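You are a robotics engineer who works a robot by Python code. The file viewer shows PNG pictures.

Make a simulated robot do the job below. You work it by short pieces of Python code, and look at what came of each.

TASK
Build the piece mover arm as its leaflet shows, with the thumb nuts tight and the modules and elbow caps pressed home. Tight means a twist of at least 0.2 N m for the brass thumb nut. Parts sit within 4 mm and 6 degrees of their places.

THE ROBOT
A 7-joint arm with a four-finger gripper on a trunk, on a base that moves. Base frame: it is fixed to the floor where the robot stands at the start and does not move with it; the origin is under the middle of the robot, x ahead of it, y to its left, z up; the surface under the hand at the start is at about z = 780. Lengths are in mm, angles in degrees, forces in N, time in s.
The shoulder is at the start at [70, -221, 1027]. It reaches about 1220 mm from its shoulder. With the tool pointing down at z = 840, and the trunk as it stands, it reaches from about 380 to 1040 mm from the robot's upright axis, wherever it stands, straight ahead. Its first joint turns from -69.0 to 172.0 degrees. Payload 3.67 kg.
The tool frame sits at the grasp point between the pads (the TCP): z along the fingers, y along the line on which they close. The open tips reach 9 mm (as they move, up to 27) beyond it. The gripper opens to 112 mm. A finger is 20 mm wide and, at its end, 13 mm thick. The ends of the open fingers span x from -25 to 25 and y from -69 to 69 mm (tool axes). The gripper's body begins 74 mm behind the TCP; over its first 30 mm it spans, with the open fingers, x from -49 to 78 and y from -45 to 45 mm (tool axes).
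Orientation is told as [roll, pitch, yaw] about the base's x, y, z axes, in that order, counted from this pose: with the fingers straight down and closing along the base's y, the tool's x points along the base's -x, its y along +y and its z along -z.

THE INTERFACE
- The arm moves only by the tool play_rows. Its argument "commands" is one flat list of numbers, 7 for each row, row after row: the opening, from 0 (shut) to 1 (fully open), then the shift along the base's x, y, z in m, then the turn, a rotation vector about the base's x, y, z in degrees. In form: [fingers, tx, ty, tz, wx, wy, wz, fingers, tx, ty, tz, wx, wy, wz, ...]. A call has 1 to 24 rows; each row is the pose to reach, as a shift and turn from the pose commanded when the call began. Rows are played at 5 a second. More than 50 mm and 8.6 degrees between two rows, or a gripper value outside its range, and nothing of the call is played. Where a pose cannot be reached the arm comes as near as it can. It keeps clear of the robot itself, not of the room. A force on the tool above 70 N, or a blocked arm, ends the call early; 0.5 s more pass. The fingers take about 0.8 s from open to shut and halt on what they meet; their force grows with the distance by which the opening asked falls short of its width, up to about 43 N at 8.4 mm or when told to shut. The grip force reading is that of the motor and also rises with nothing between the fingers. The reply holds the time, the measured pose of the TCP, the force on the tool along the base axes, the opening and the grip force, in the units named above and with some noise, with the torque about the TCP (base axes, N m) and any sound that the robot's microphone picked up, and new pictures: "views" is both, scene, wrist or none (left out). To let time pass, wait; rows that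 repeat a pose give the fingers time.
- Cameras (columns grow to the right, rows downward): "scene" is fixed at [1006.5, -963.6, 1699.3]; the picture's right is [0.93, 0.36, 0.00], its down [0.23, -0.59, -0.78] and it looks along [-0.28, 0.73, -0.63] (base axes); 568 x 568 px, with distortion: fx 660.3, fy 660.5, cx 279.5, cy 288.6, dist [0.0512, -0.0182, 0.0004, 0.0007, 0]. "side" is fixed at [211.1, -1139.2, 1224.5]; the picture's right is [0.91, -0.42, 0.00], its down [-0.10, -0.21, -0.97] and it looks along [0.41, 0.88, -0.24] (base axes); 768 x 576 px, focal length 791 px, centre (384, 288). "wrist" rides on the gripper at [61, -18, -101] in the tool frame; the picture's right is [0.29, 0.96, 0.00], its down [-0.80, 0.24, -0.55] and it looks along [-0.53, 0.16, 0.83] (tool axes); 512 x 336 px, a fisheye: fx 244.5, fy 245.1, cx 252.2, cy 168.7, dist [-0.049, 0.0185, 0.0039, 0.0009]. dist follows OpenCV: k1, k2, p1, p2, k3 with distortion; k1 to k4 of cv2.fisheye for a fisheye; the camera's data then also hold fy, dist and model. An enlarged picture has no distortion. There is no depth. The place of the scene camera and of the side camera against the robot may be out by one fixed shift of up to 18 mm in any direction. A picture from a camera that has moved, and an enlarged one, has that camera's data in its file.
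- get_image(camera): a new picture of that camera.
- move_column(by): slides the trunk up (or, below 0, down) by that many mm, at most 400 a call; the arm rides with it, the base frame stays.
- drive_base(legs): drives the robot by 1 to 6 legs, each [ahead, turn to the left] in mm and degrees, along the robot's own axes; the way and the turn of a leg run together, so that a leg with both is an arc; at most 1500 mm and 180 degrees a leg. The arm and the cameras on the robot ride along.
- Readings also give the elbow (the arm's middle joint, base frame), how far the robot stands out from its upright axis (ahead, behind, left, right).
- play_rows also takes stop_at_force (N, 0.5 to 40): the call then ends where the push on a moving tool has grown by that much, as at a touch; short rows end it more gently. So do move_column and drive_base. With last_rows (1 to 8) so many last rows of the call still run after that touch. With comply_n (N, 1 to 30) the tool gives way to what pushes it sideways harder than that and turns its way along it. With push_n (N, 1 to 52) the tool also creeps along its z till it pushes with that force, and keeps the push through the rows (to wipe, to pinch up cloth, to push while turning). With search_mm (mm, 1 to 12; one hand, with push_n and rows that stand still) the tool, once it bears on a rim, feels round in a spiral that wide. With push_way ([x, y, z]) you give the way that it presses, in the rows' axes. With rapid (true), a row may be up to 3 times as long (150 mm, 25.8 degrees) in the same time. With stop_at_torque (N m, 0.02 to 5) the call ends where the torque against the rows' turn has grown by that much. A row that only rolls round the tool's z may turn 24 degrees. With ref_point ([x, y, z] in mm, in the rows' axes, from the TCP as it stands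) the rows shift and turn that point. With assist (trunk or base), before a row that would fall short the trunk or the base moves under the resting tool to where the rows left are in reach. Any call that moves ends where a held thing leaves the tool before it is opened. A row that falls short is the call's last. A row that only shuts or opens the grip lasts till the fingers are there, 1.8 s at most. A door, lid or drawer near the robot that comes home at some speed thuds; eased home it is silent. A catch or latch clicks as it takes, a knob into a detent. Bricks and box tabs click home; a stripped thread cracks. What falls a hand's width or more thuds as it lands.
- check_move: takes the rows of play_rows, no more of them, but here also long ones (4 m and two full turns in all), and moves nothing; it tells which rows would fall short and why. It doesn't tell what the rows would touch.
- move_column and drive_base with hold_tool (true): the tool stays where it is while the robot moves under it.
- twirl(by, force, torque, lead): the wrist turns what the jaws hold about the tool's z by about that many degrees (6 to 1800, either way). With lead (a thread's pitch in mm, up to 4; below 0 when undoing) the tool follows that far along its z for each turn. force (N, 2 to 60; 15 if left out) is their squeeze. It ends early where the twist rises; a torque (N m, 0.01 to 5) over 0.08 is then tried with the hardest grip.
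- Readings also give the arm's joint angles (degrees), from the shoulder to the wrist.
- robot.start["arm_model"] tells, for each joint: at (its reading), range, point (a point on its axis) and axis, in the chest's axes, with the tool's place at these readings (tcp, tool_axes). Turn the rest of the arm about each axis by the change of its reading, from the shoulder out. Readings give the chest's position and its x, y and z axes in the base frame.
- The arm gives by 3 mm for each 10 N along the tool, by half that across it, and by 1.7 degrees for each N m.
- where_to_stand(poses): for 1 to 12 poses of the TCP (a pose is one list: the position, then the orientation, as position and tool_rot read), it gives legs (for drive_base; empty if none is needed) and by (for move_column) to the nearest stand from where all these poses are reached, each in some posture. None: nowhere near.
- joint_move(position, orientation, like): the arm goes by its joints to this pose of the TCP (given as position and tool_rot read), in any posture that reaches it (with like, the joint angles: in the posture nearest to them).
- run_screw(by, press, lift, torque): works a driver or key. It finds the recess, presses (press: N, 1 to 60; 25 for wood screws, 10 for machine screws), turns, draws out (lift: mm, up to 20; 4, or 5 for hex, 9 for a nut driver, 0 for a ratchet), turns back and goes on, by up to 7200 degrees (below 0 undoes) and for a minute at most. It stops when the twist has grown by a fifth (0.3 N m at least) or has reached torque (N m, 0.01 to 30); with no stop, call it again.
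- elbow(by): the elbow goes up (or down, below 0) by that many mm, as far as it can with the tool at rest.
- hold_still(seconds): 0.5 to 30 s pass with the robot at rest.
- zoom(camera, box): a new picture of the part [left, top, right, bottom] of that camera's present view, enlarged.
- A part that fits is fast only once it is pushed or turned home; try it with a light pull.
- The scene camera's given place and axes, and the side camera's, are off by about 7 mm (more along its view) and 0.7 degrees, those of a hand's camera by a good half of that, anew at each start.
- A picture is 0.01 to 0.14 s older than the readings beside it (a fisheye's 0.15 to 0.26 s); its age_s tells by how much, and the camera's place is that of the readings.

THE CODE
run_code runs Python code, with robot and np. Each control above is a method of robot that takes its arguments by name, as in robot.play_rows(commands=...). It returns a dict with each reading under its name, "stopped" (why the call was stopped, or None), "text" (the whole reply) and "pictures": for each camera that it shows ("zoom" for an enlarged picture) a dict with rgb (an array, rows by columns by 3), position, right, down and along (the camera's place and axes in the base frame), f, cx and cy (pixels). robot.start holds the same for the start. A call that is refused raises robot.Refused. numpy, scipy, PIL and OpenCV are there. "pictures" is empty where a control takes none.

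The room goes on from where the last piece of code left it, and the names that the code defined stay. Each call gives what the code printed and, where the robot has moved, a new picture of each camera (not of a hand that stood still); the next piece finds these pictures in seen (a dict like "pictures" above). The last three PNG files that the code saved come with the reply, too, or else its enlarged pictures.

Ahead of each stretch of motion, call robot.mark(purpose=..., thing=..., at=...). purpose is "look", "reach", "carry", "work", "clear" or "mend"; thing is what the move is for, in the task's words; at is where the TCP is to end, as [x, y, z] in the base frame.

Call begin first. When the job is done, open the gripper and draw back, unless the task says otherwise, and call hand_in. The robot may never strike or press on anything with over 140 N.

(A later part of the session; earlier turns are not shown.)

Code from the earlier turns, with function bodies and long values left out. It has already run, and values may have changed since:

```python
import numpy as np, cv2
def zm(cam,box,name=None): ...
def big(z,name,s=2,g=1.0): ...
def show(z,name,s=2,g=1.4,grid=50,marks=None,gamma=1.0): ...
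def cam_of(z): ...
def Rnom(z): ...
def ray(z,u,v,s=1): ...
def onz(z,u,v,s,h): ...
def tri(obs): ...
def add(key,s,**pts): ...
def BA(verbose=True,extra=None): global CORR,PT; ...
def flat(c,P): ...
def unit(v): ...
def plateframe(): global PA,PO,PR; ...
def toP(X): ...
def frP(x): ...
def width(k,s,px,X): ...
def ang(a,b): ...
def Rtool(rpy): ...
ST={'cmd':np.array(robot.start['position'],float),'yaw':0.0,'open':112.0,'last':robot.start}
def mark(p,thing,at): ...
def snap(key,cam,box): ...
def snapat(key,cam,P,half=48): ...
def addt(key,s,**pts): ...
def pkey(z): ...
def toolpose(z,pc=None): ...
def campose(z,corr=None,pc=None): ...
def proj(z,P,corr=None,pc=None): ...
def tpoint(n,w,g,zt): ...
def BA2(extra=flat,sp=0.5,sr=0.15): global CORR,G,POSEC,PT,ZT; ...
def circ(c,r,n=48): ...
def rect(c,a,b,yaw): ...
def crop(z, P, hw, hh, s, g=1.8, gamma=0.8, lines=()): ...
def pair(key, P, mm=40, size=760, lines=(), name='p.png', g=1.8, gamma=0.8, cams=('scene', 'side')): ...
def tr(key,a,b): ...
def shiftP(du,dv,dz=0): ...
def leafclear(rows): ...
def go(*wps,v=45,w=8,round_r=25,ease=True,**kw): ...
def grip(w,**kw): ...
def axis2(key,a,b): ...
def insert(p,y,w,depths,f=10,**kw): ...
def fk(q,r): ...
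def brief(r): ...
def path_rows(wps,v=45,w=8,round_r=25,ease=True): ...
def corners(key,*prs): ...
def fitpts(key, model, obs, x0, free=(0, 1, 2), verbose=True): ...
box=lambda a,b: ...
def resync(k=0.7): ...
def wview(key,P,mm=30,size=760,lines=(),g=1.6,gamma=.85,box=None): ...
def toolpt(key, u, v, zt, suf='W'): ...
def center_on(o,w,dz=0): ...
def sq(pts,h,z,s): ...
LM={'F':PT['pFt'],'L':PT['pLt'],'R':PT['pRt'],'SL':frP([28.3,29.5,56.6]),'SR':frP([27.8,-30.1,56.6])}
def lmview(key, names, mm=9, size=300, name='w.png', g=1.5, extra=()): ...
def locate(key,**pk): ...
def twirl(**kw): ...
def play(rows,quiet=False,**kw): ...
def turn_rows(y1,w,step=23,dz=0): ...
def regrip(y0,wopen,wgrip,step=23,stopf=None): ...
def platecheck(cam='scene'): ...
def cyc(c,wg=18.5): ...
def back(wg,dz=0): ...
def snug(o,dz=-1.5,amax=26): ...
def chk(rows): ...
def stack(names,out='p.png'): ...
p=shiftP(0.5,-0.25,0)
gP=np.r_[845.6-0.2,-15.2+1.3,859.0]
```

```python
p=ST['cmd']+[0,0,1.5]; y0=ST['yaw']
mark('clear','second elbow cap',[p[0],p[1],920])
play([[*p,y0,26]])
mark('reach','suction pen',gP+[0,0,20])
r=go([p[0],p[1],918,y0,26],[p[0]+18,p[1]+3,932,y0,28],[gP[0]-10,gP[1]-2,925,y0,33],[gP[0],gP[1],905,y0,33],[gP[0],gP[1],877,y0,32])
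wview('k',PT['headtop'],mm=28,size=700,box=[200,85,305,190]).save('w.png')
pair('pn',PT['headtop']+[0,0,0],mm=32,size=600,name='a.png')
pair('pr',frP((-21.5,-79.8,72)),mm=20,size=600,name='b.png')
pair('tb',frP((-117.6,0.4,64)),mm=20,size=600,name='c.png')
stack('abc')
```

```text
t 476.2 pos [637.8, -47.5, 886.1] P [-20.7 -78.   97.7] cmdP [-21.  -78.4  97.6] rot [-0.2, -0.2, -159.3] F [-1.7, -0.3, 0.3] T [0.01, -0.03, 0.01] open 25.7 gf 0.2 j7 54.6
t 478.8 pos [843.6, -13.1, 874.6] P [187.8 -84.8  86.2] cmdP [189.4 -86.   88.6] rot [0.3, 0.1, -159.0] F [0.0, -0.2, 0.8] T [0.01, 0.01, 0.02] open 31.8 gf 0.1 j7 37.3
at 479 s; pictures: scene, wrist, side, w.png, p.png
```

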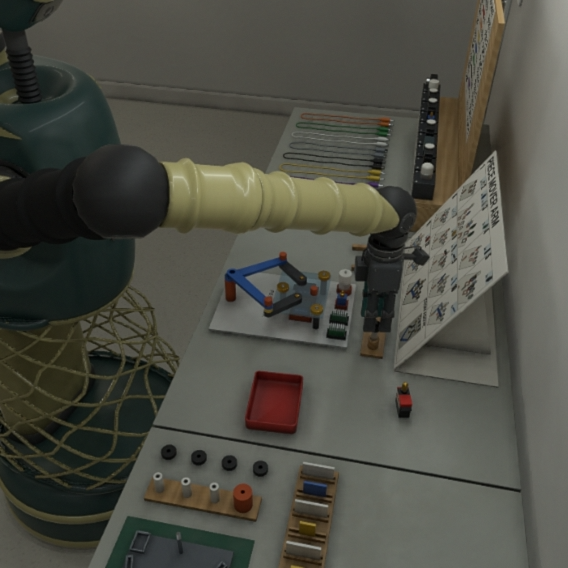

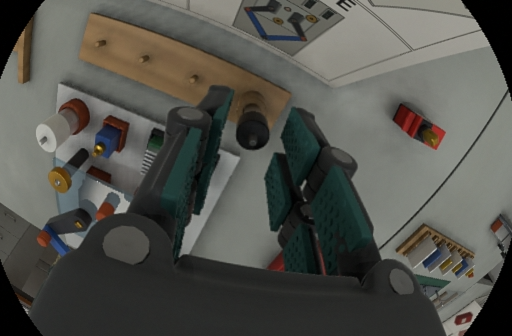

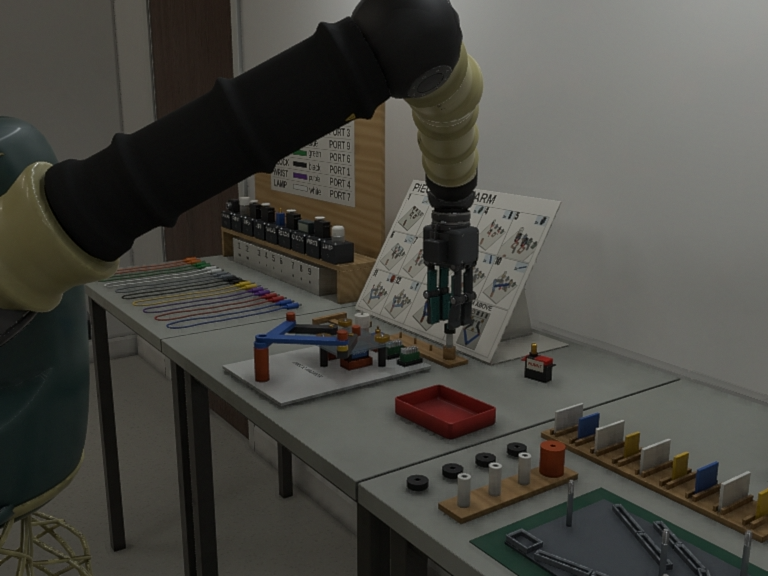

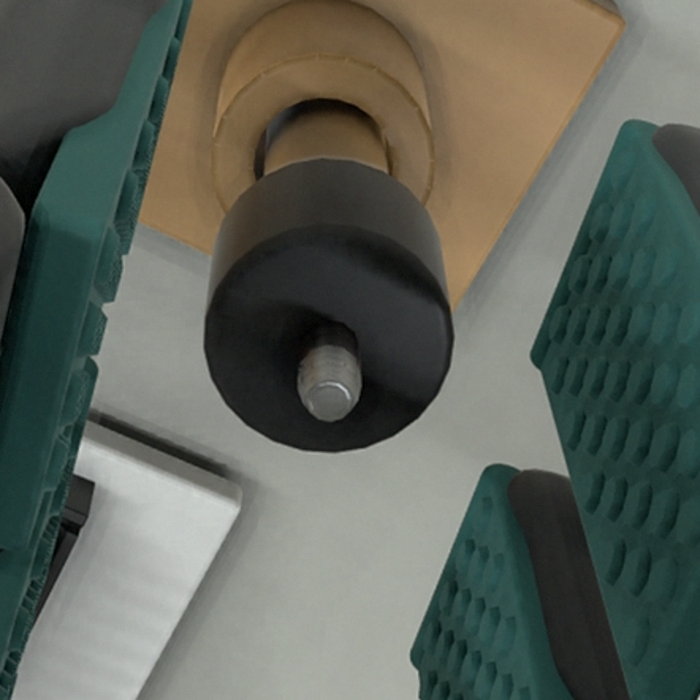

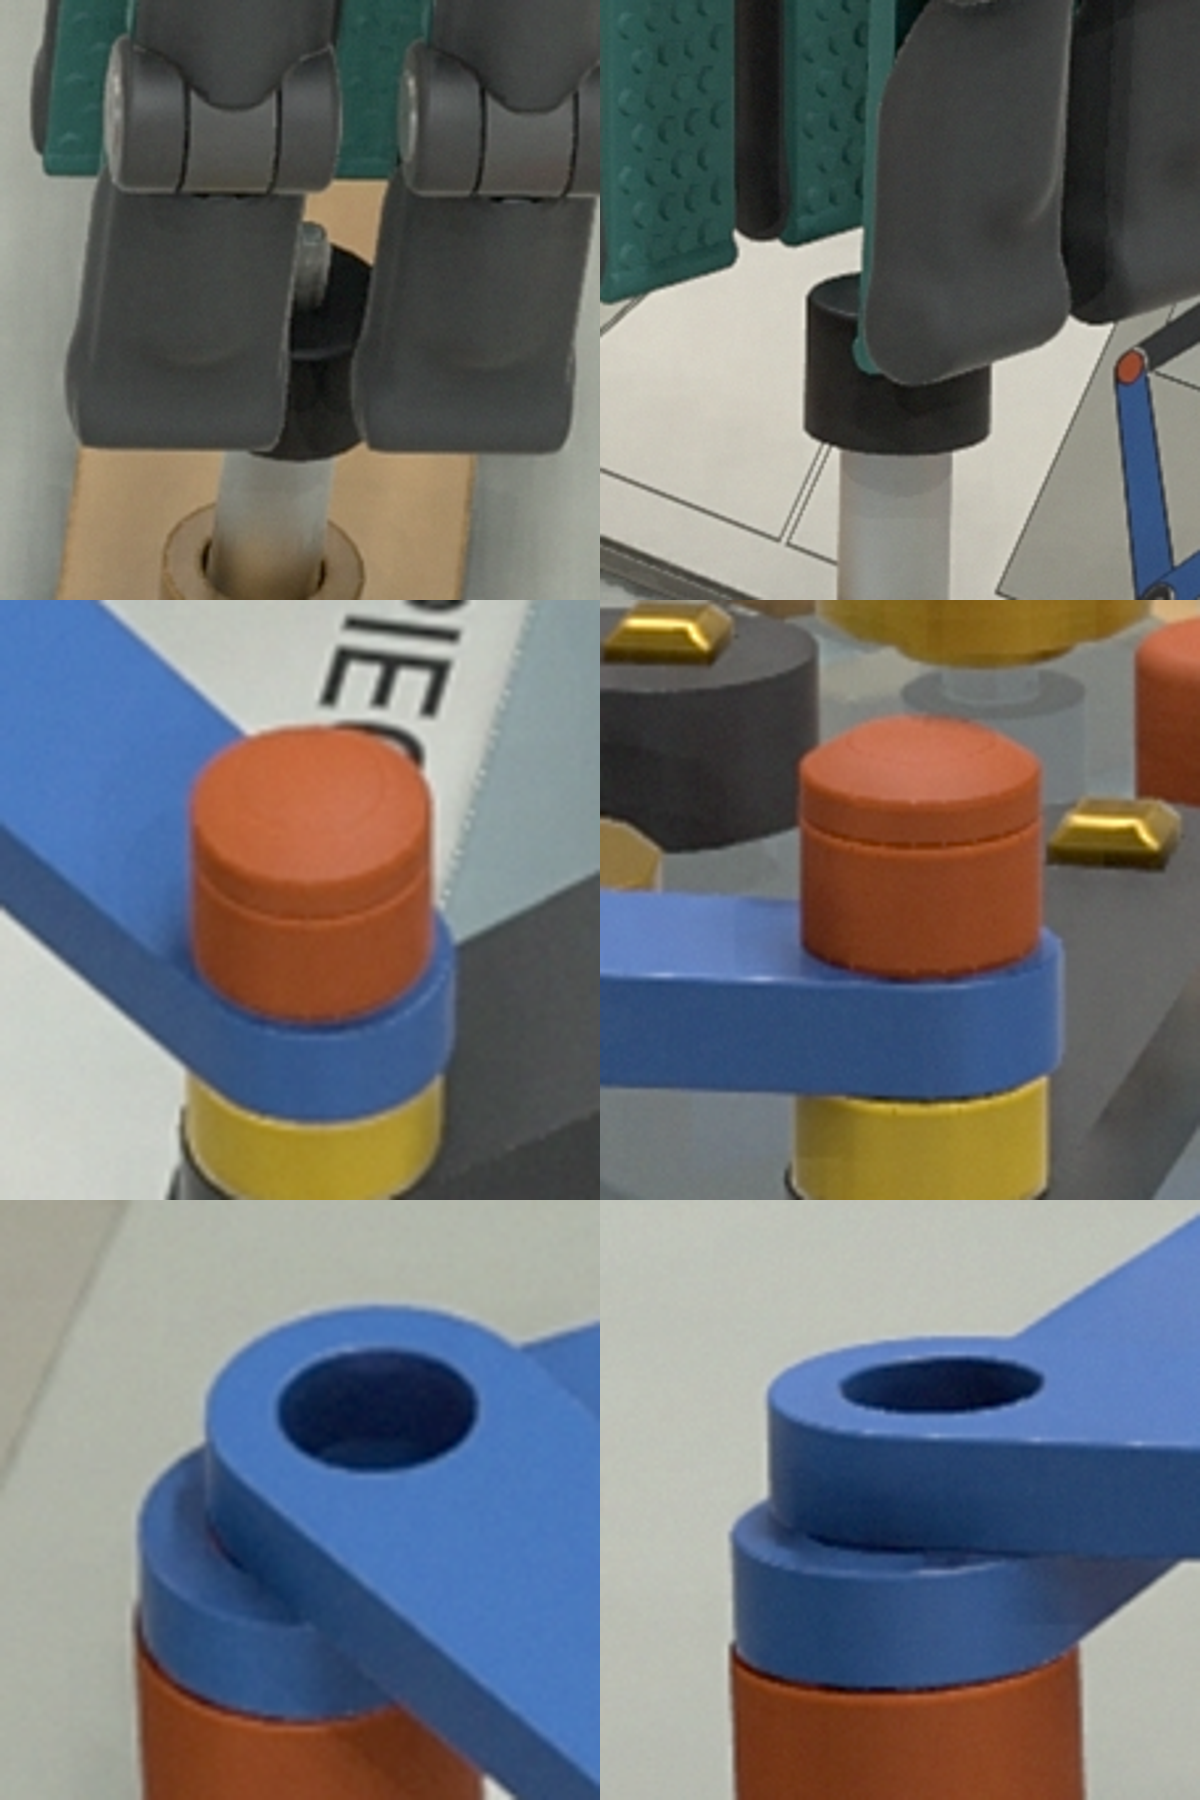

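```python
X,e=tr('tb',(378,210),(942,185)); LM['bh']=X; print('link2 hole',toP(X).round(2),e)
X,e=tr('pr',(311,208),(921,169)); print('cap',toP(X).round(2),e)
print('tube',toP(LM['tb']).round(2))
for zt in (28.3,29.3,30.3): print(toolpt('k',329,338,zt).round(2),toolpt('k',329,400,zt-9.6).round(2))
```

```text
link2 hole [-112.63    3.23   70.16] 0.12
cap [-20.62 -81.09  81.14] 0.14
tube [-117.56    0.42   54.15]
[ 1.54  0.68 28.3 ] [ 1.05  0.81 18.7 ]
[ 1.08  0.82 29.3 ] [ 0.55  0.96 19.7 ]
[ 0.62  0.96 30.3 ] [ 0.04  1.11 20.7 ]
at 479 s; pictures: none, as the robot has not moved
```

```python
g=ST['cmd']+Rtool([0,0,y0])@np.array([0.2,0.5,0]); g[2]=861.0
mark('reach','suction pen',g)
r=go([*g,y0,27],v=15)
wview('k',PT['headtop'],mm=25,size=700,box=[205,95,310,205]).save('w.png')
pair('pn',PT['headtop']+[0,0,-10],mm=32,size=700)
```

```text
t 480.3 pos [845.3, -14.1, 860.2] P [189.3 -86.2  71.8] cmdP [189.7 -86.4  72.6] rot [0.2, 0.1, -159.0] F [0.2, 0.3, 0.5] T [0.01, 0.01, -0.05] open 26.3 gf 0.0 j7 37.5
at 480 s; pictures: scene, wrist, side, w.png, p.png
```

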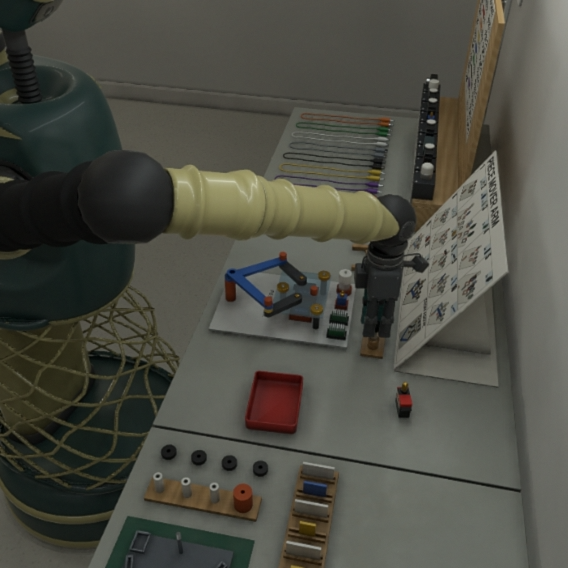

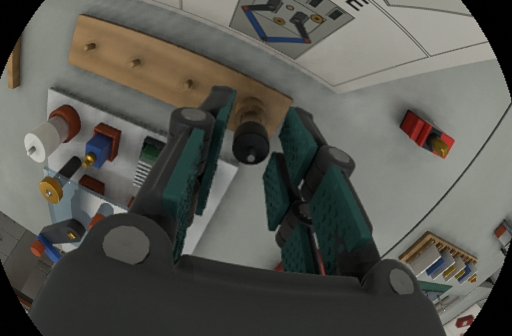

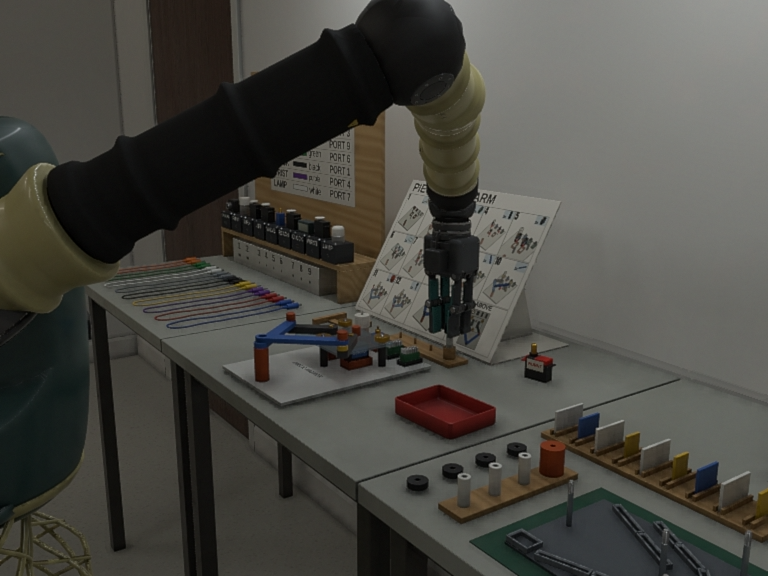

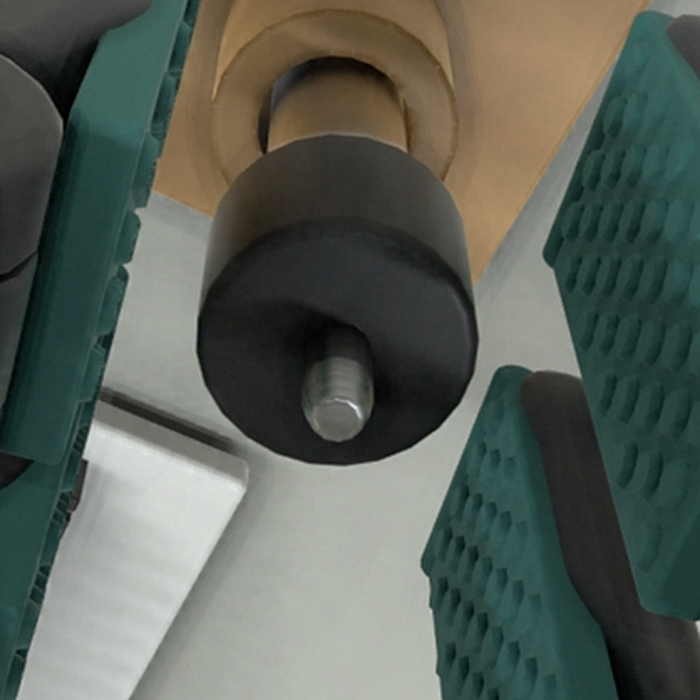

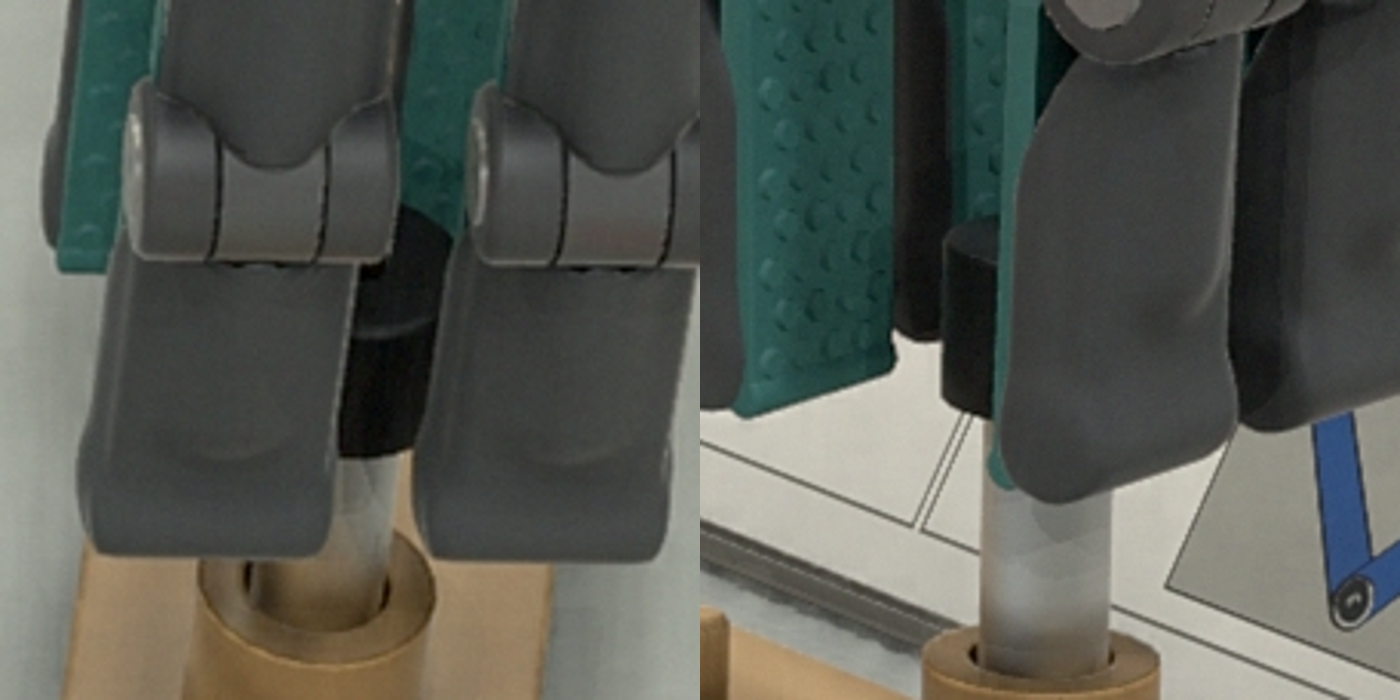

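```python
print(toolpt('k',337,340,13.9).round(2),toolpt('k',337,420,4.3).round(2))
g=ST['cmd']+[0,0,2.5]
play([[*g,y0,23]])
r=grip(8)
wview('k',PT['headtop'],mm=25,size=700,box=[205,95,310,205]).save('w.png')
pair('pn',PT['headtop']+[0,0,-20],mm=32,size=700)
```

```text
[ 0.37 -0.01 13.9 ] [-0.4   0.26  4.3 ]
t 480.9 pos [845.7, -13.9, 861.9] P [189.7 -86.   73.5] cmdP [189.7 -86.4  75.1] rot [0.2, 0.1, -159.0] F [0.4, 0.4, 0.4] T [-0.05, 0.01, -0.03] open 22.6 gf 0.1 j7 37.4
t 481.9 pos [845.7, -13.8, 862.2] P [189.7 -85.9  73.8] cmdP [189.7 -86.4  75.1] rot [0.2, 0.1, -159.0] F [0.4, 0.5, 1.1] T [0.0, 0.01, 0.01] open 16.3 gf 37.1 j7 37.3
    ['mean force: [-0.27, 0.1, 0.62]']
at 482 s; pictures: scene, wrist, side, w.png, p.png
```

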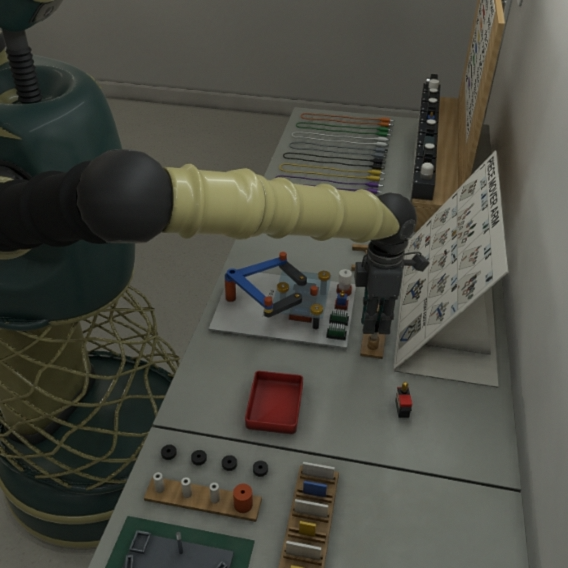

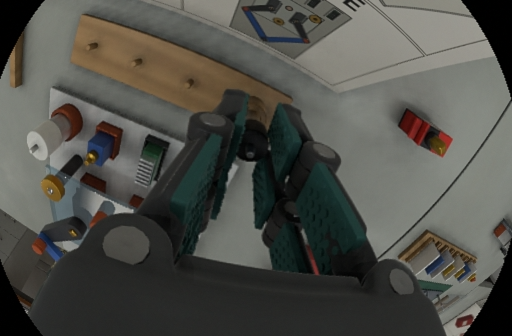

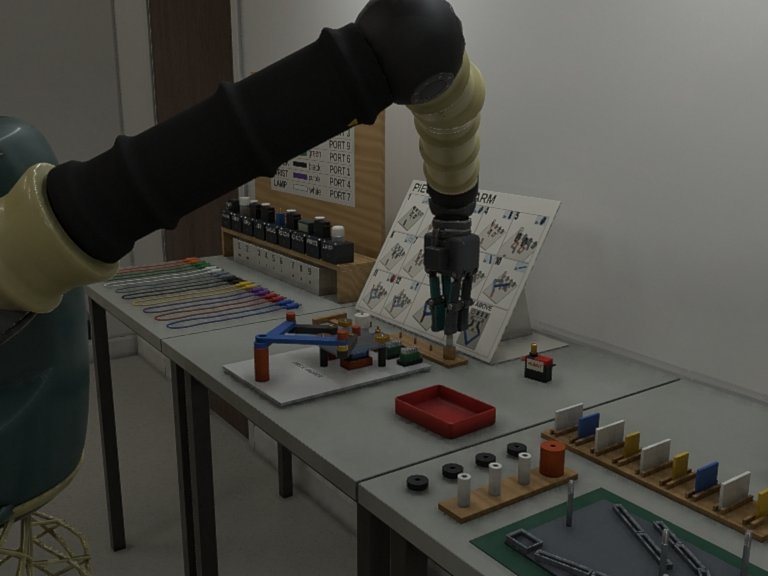

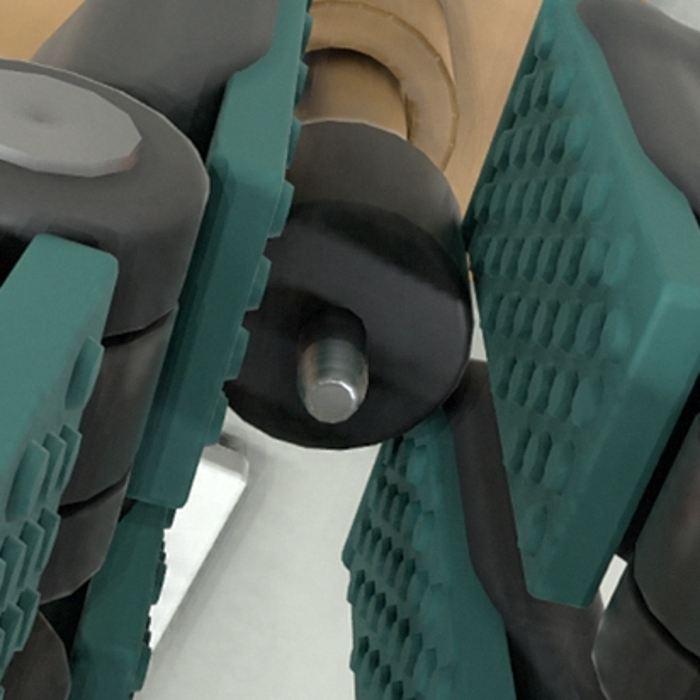

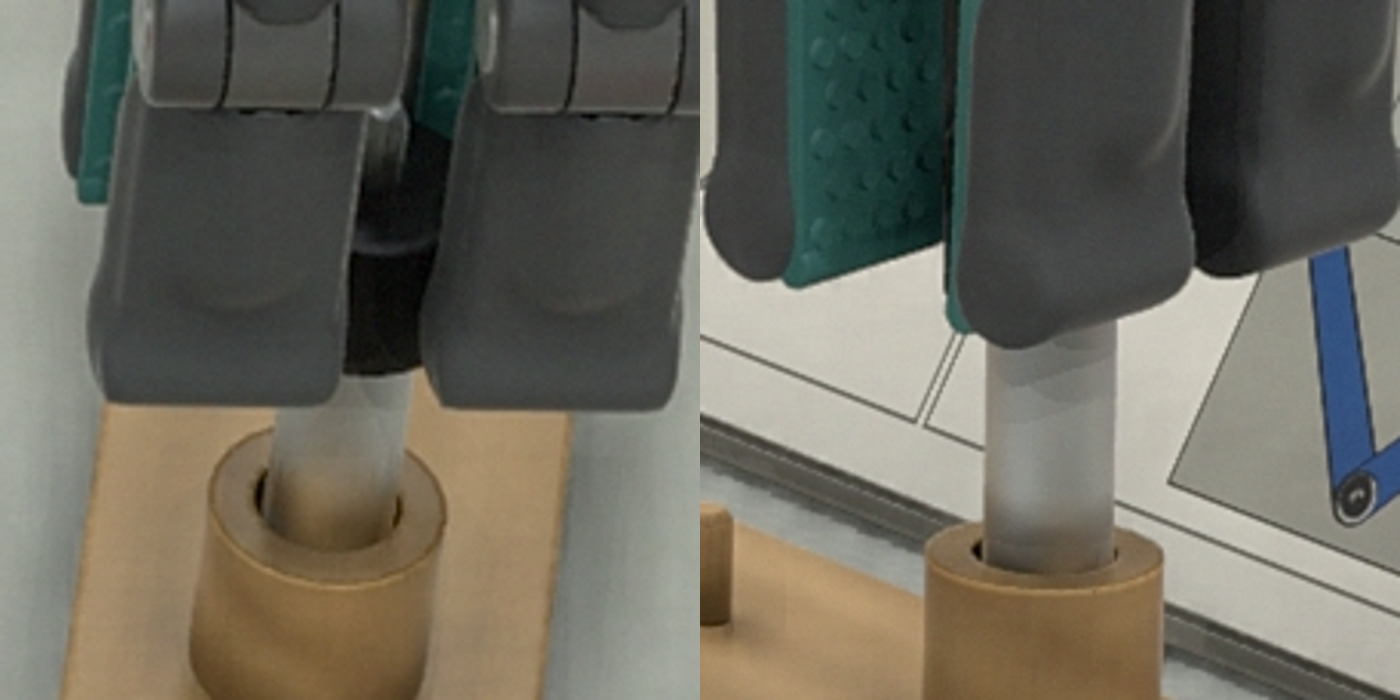

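```python
p=ST['cmd'].copy(); y0=ST['yaw']
tgt=LM['bh']+PR@np.array([0.3,1.4,0]); tgt[2]=947
mark('carry','suction pen through the links into the tube',np.r_[LM['tb'][:2],890])
rows=np.vstack([[[p[0],p[1],p[2]+d,y0,8] for d in (3,9,18,30)]])
ST0=dict(ST); ST['cmd']=rows[-1][:3].copy()
rest=path_rows([[p[0],p[1],945,y0,8],[p[0]-25,p[1],968,y0,8],[tgt[0]+5,tgt[1],972,y0,8],[*tgt,y0,8]],ease=2)
ST['cmd']=ST0['cmd']; rows=np.vstack([rows,rest]); print(len(rows),leafclear(rows)); chk(rows[:24])
r=play(rows)
pair('tb',LM['bh']+[0,0,14],mm=34,size=760)
```

```text
18 38.5
every row is in reach
t 485.9 pos [530.9, 14.1, 945.3] P [-113.4    3.5  156.9] cmdP [-112.3    4.6  158.6] rot [0.2, 0.0, -159.0] F [-0.7, -0.6, 0.1] T [0.02, 0.02, 0.01] open 16.3 gf 36.5 j7 64.5
at 486 s; pictures: scene, wrist, side, p.png
```

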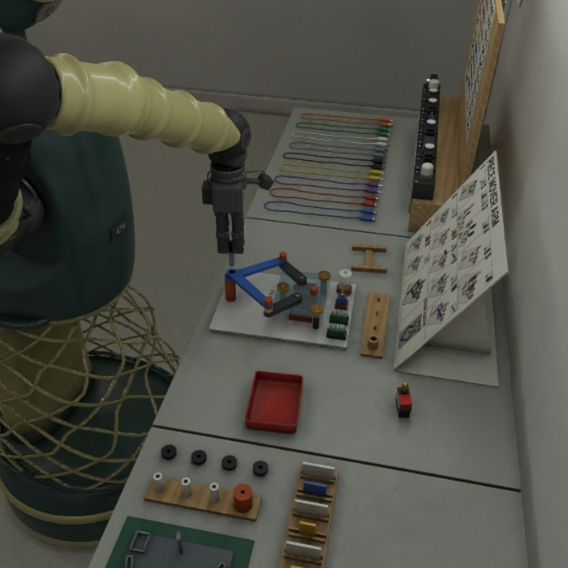

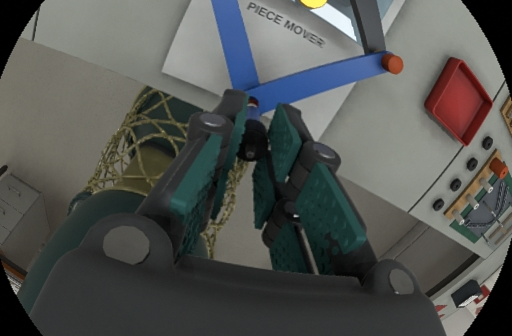

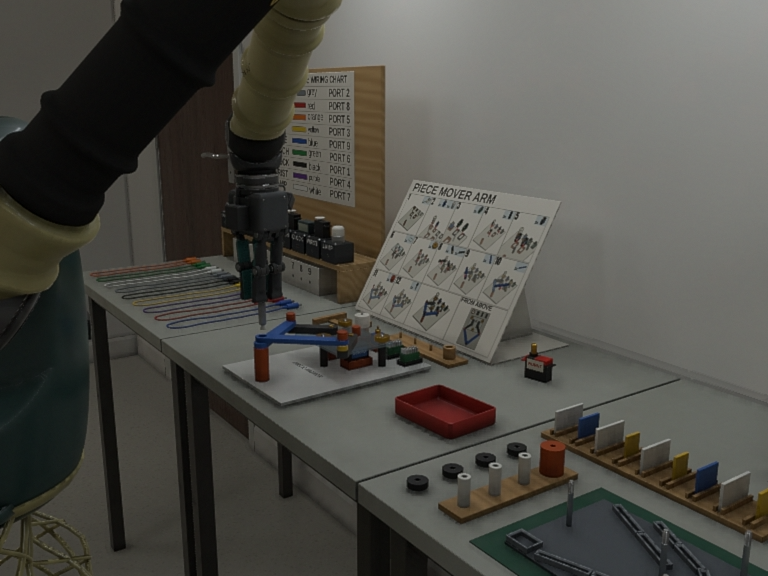

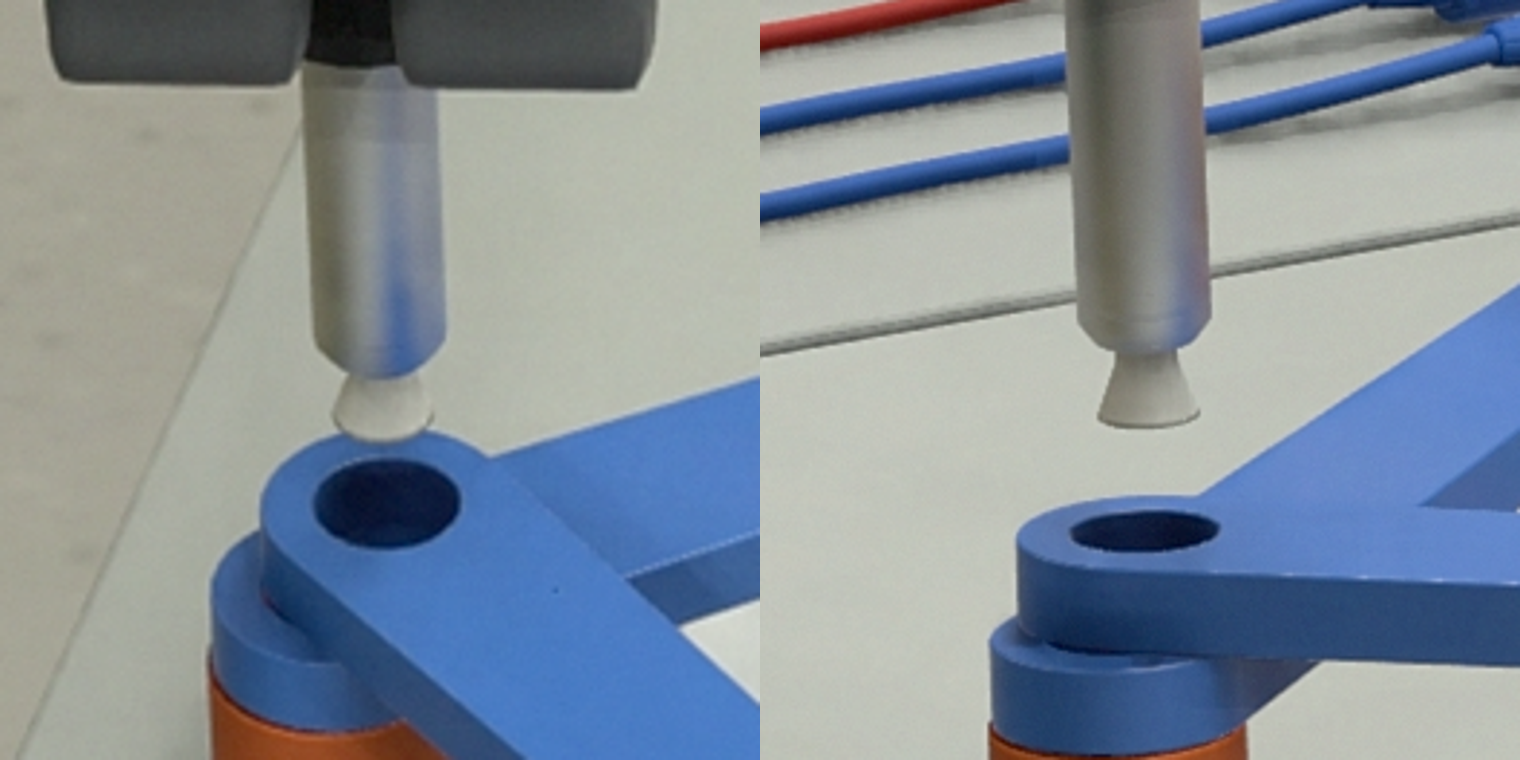

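```python
Tp,e=tr('tb',(383,411),(1149,413)); Hh,e2=tr('tb',(387,504),(1145,532)); print(toP(Tp).round(2),e,toP(Hh).round(2),e2)
U,_=axis2('tb',(371,100),(1135,60)); print('shaft top',toP(U).round(2))
tp,hh=toP(Tp),toP(Hh); tb=toP(LM['tb'])
p1=shiftP(hh[0]-tp[0]-0.3,hh[1]-tp[1]-0.2,64.8-tp[2]); p0=ST['cmd'].copy()
dv=unit((tb-hh)[:2])
p2=shiftP(tb[0]-tp[0]+0.7*dv[0],tb[1]-tp[1]+0.7*dv[1],64.8-tp[2])
mark('mend','second blue link back over the tube, with the suction pen',p2)
y=ST['yaw']
rows=[[*(p1+[0,0,d]),y,8] for d in (12,7,3,0.7)]+[[*(p1+(p2-p1)*t),y,8] for t in (0.1,.35,.65,.9,1)]
r=play(rows,stop_at_force=4)
pair('tb',LM['tb']+[0,0,14],mm=24,size=700)
```

```text
[-112.33    2.25   81.39] 0.04 [-112.64    3.26   70.08] 0.1
shaft top [-112.19    2.64  115.54]
t 488.2 pos [526.2, 12.1, 928.7] P [-118.4    2.5  140.3] cmdP [-118.2    2.5  142. ] rot [0.2, 0.1, -159.0] F [-0.5, 0.3, 0.5] T [0.03, -0.01, 0.02] open 16.3 gf 36.6 j7 66.0
at 488 s; pictures: scene, wrist, side, p.png
```

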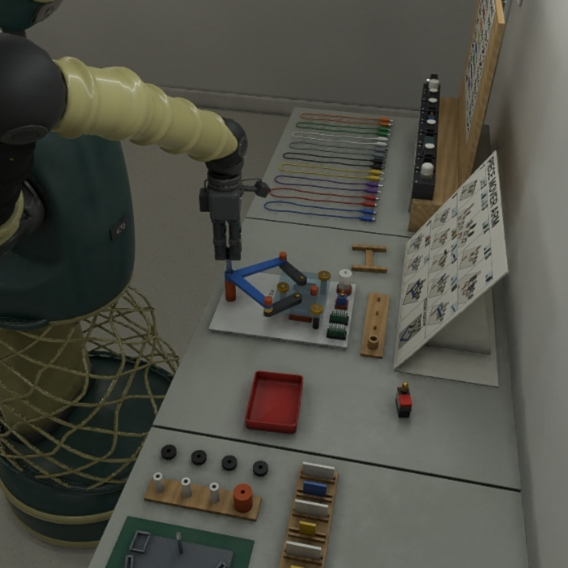

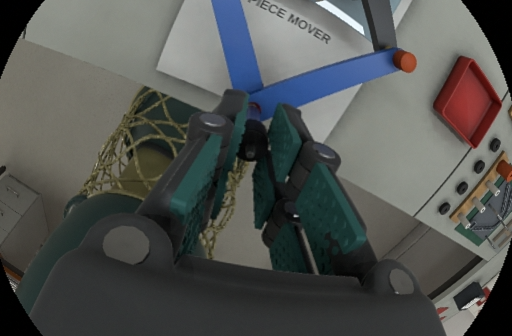

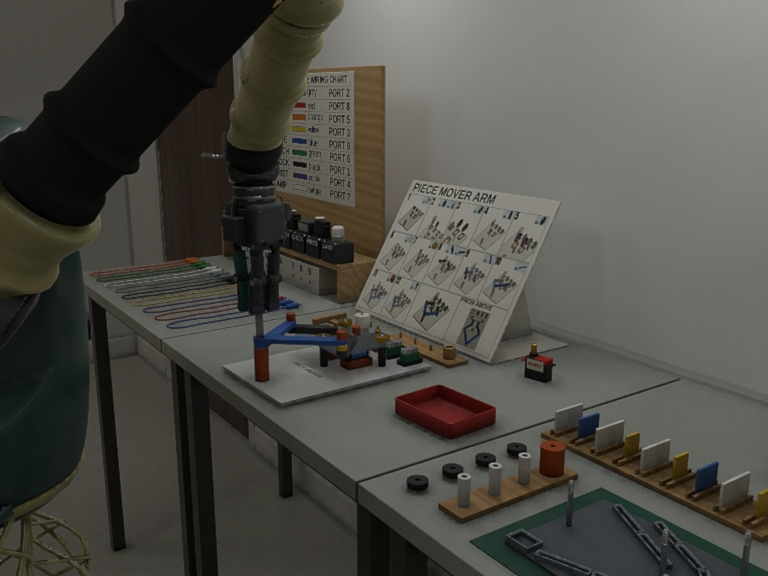

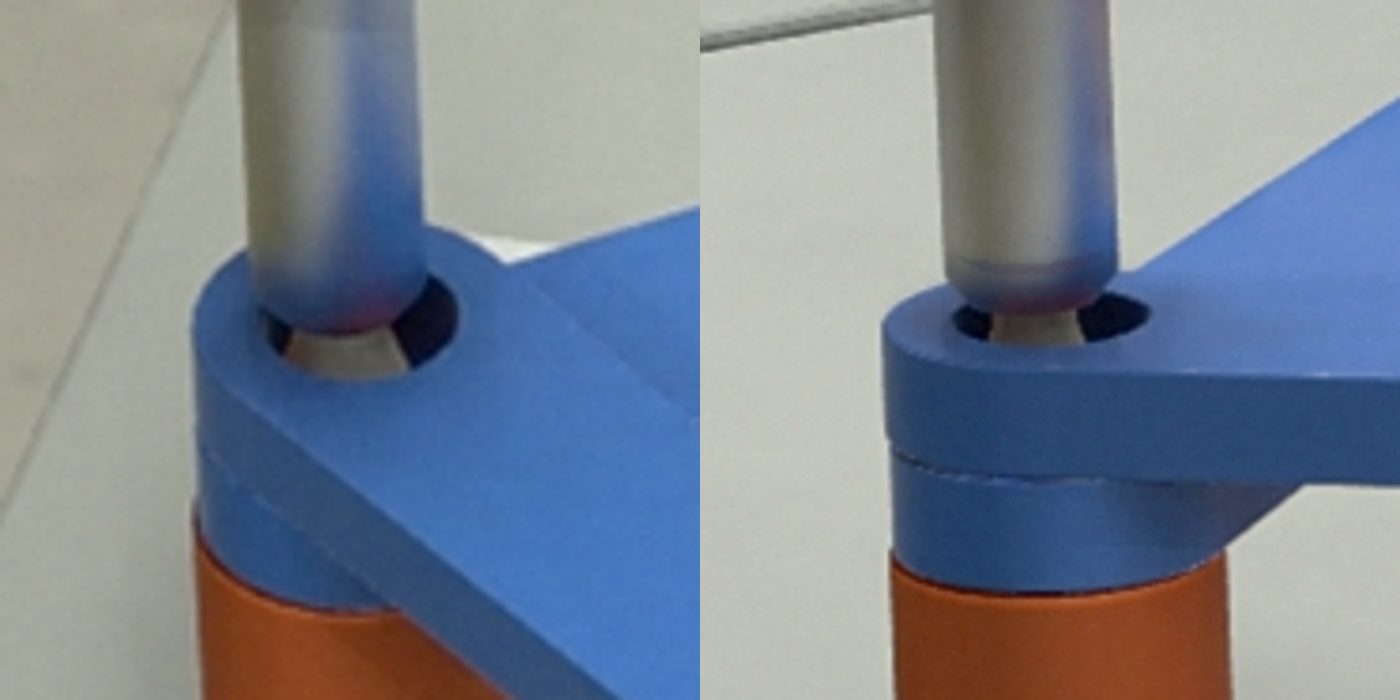

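```python
U,zb=axis2('tb',(337,262),(1031,262)); print('shaft',toP(U).round(2))
Hh,e2=tr('tb',(361,318),(1052,318)); print('hole2',toP(Hh).round(2),e2,'tube',tb.round(2))
```

```text
shaft [-118.45    1.02   74.88]
hole2 [-116.99    1.13   70.21] 0.04 tube [-117.56    0.42   54.15]
at 488 s; pictures: none, as the robot has not moved
```

```python
p=shiftP(0.85,-0.3,0)
mark('carry','suction pen through the links into the tube',p-[0,0,38])
r=insert(p,ST['yaw'],8,[0.8,3,7,12,17,22,27,32,35.5,38,40],f=4)
pair('tb',LM['tb']+[0,0,18],mm=30,size=700)
```

```text
t 490.7 pos [526.7, 12.6, 889.6] P [-117.8    2.9  101.2] cmdP [-117.3    2.2  102. ] rot [0.2, 0.1, -159.0] F [0.4, 1.0, 2.3] T [0.01, 0.03, 0.05] open 16.3 gf 36.6 j7 68.7
at 491 s; pictures: scene, wrist, side, p.png
```

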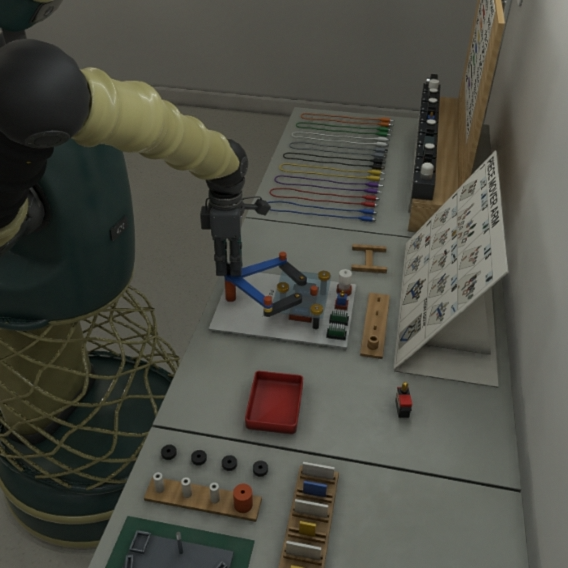

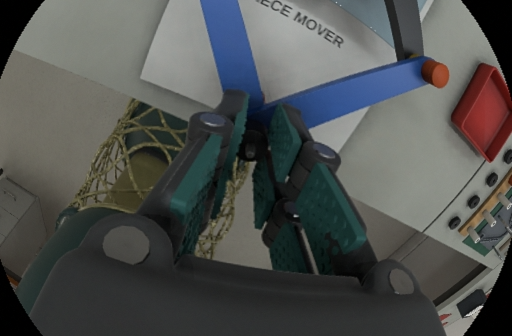

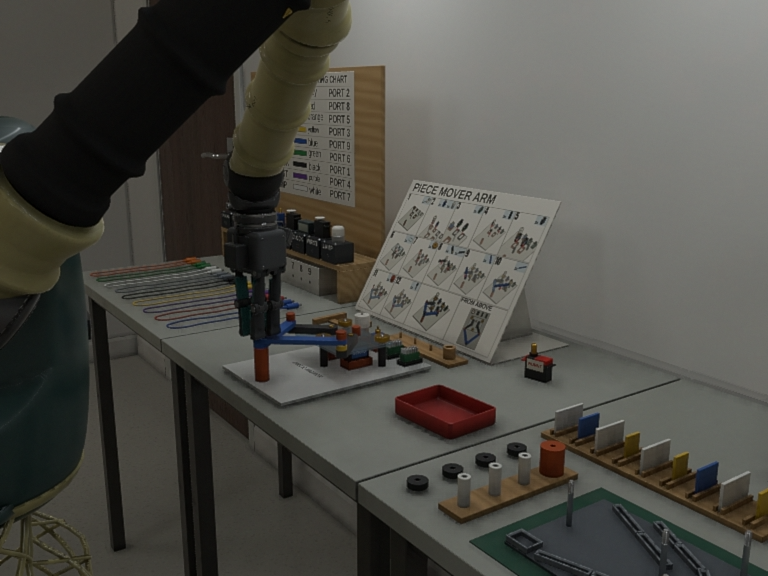

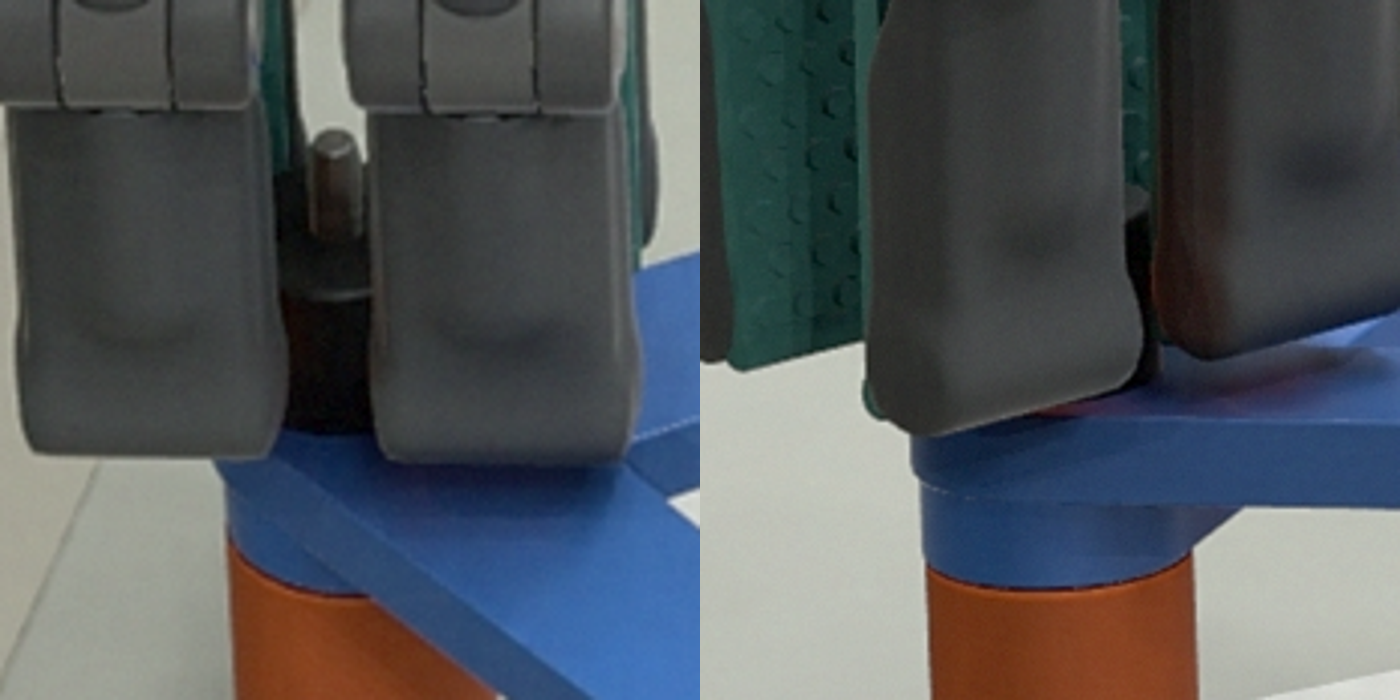

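```python
p=ST['cmd']+[0,0,0.5]; y0=ST['yaw']
mark('clear','suction pen',[p[0],p[1],1010])
play([[*p,y0,32]])
r=go([p[0],p[1],935,y0,34],[p[0],p[1],1010,y0,70])
c=frP((0,0,40))
z=snapat('fs','scene',c,80); show(z,'f1.png',s=2,g=1.5)
z=snapat('fd','side',c,80); show(z,'f2.png',s=2,g=1.8)
z=zm('wrist',[150,0,400,170]); show(z,'f3.png',s=2,g=1.3)
```

```text
t 491.4 pos [526.5, 12.2, 889.5] P [-118.1    2.5  101.1] cmdP [-117.3    2.2  102.5] rot [0.2, 0.1, -159.0] F [-1.0, 0.5, 0.1] T [-0.03, 0.0, -0.02] open 31.3 gf 0.1 j7 68.7
t 493.1 pos [525.1, 12.0, 1007.5] P [-119.5    2.6  219.1] cmdP [-117.3    2.2  221.6] rot [-0.1, -0.1, -158.9] F [-0.5, 0.7, 0.3] T [0.0, 0.02, -0.03] open 70.2 gf 0.0 j7 61.2
at 493 s; pictures: scene, wrist, side, f1.png, f2.png, f3.png
```

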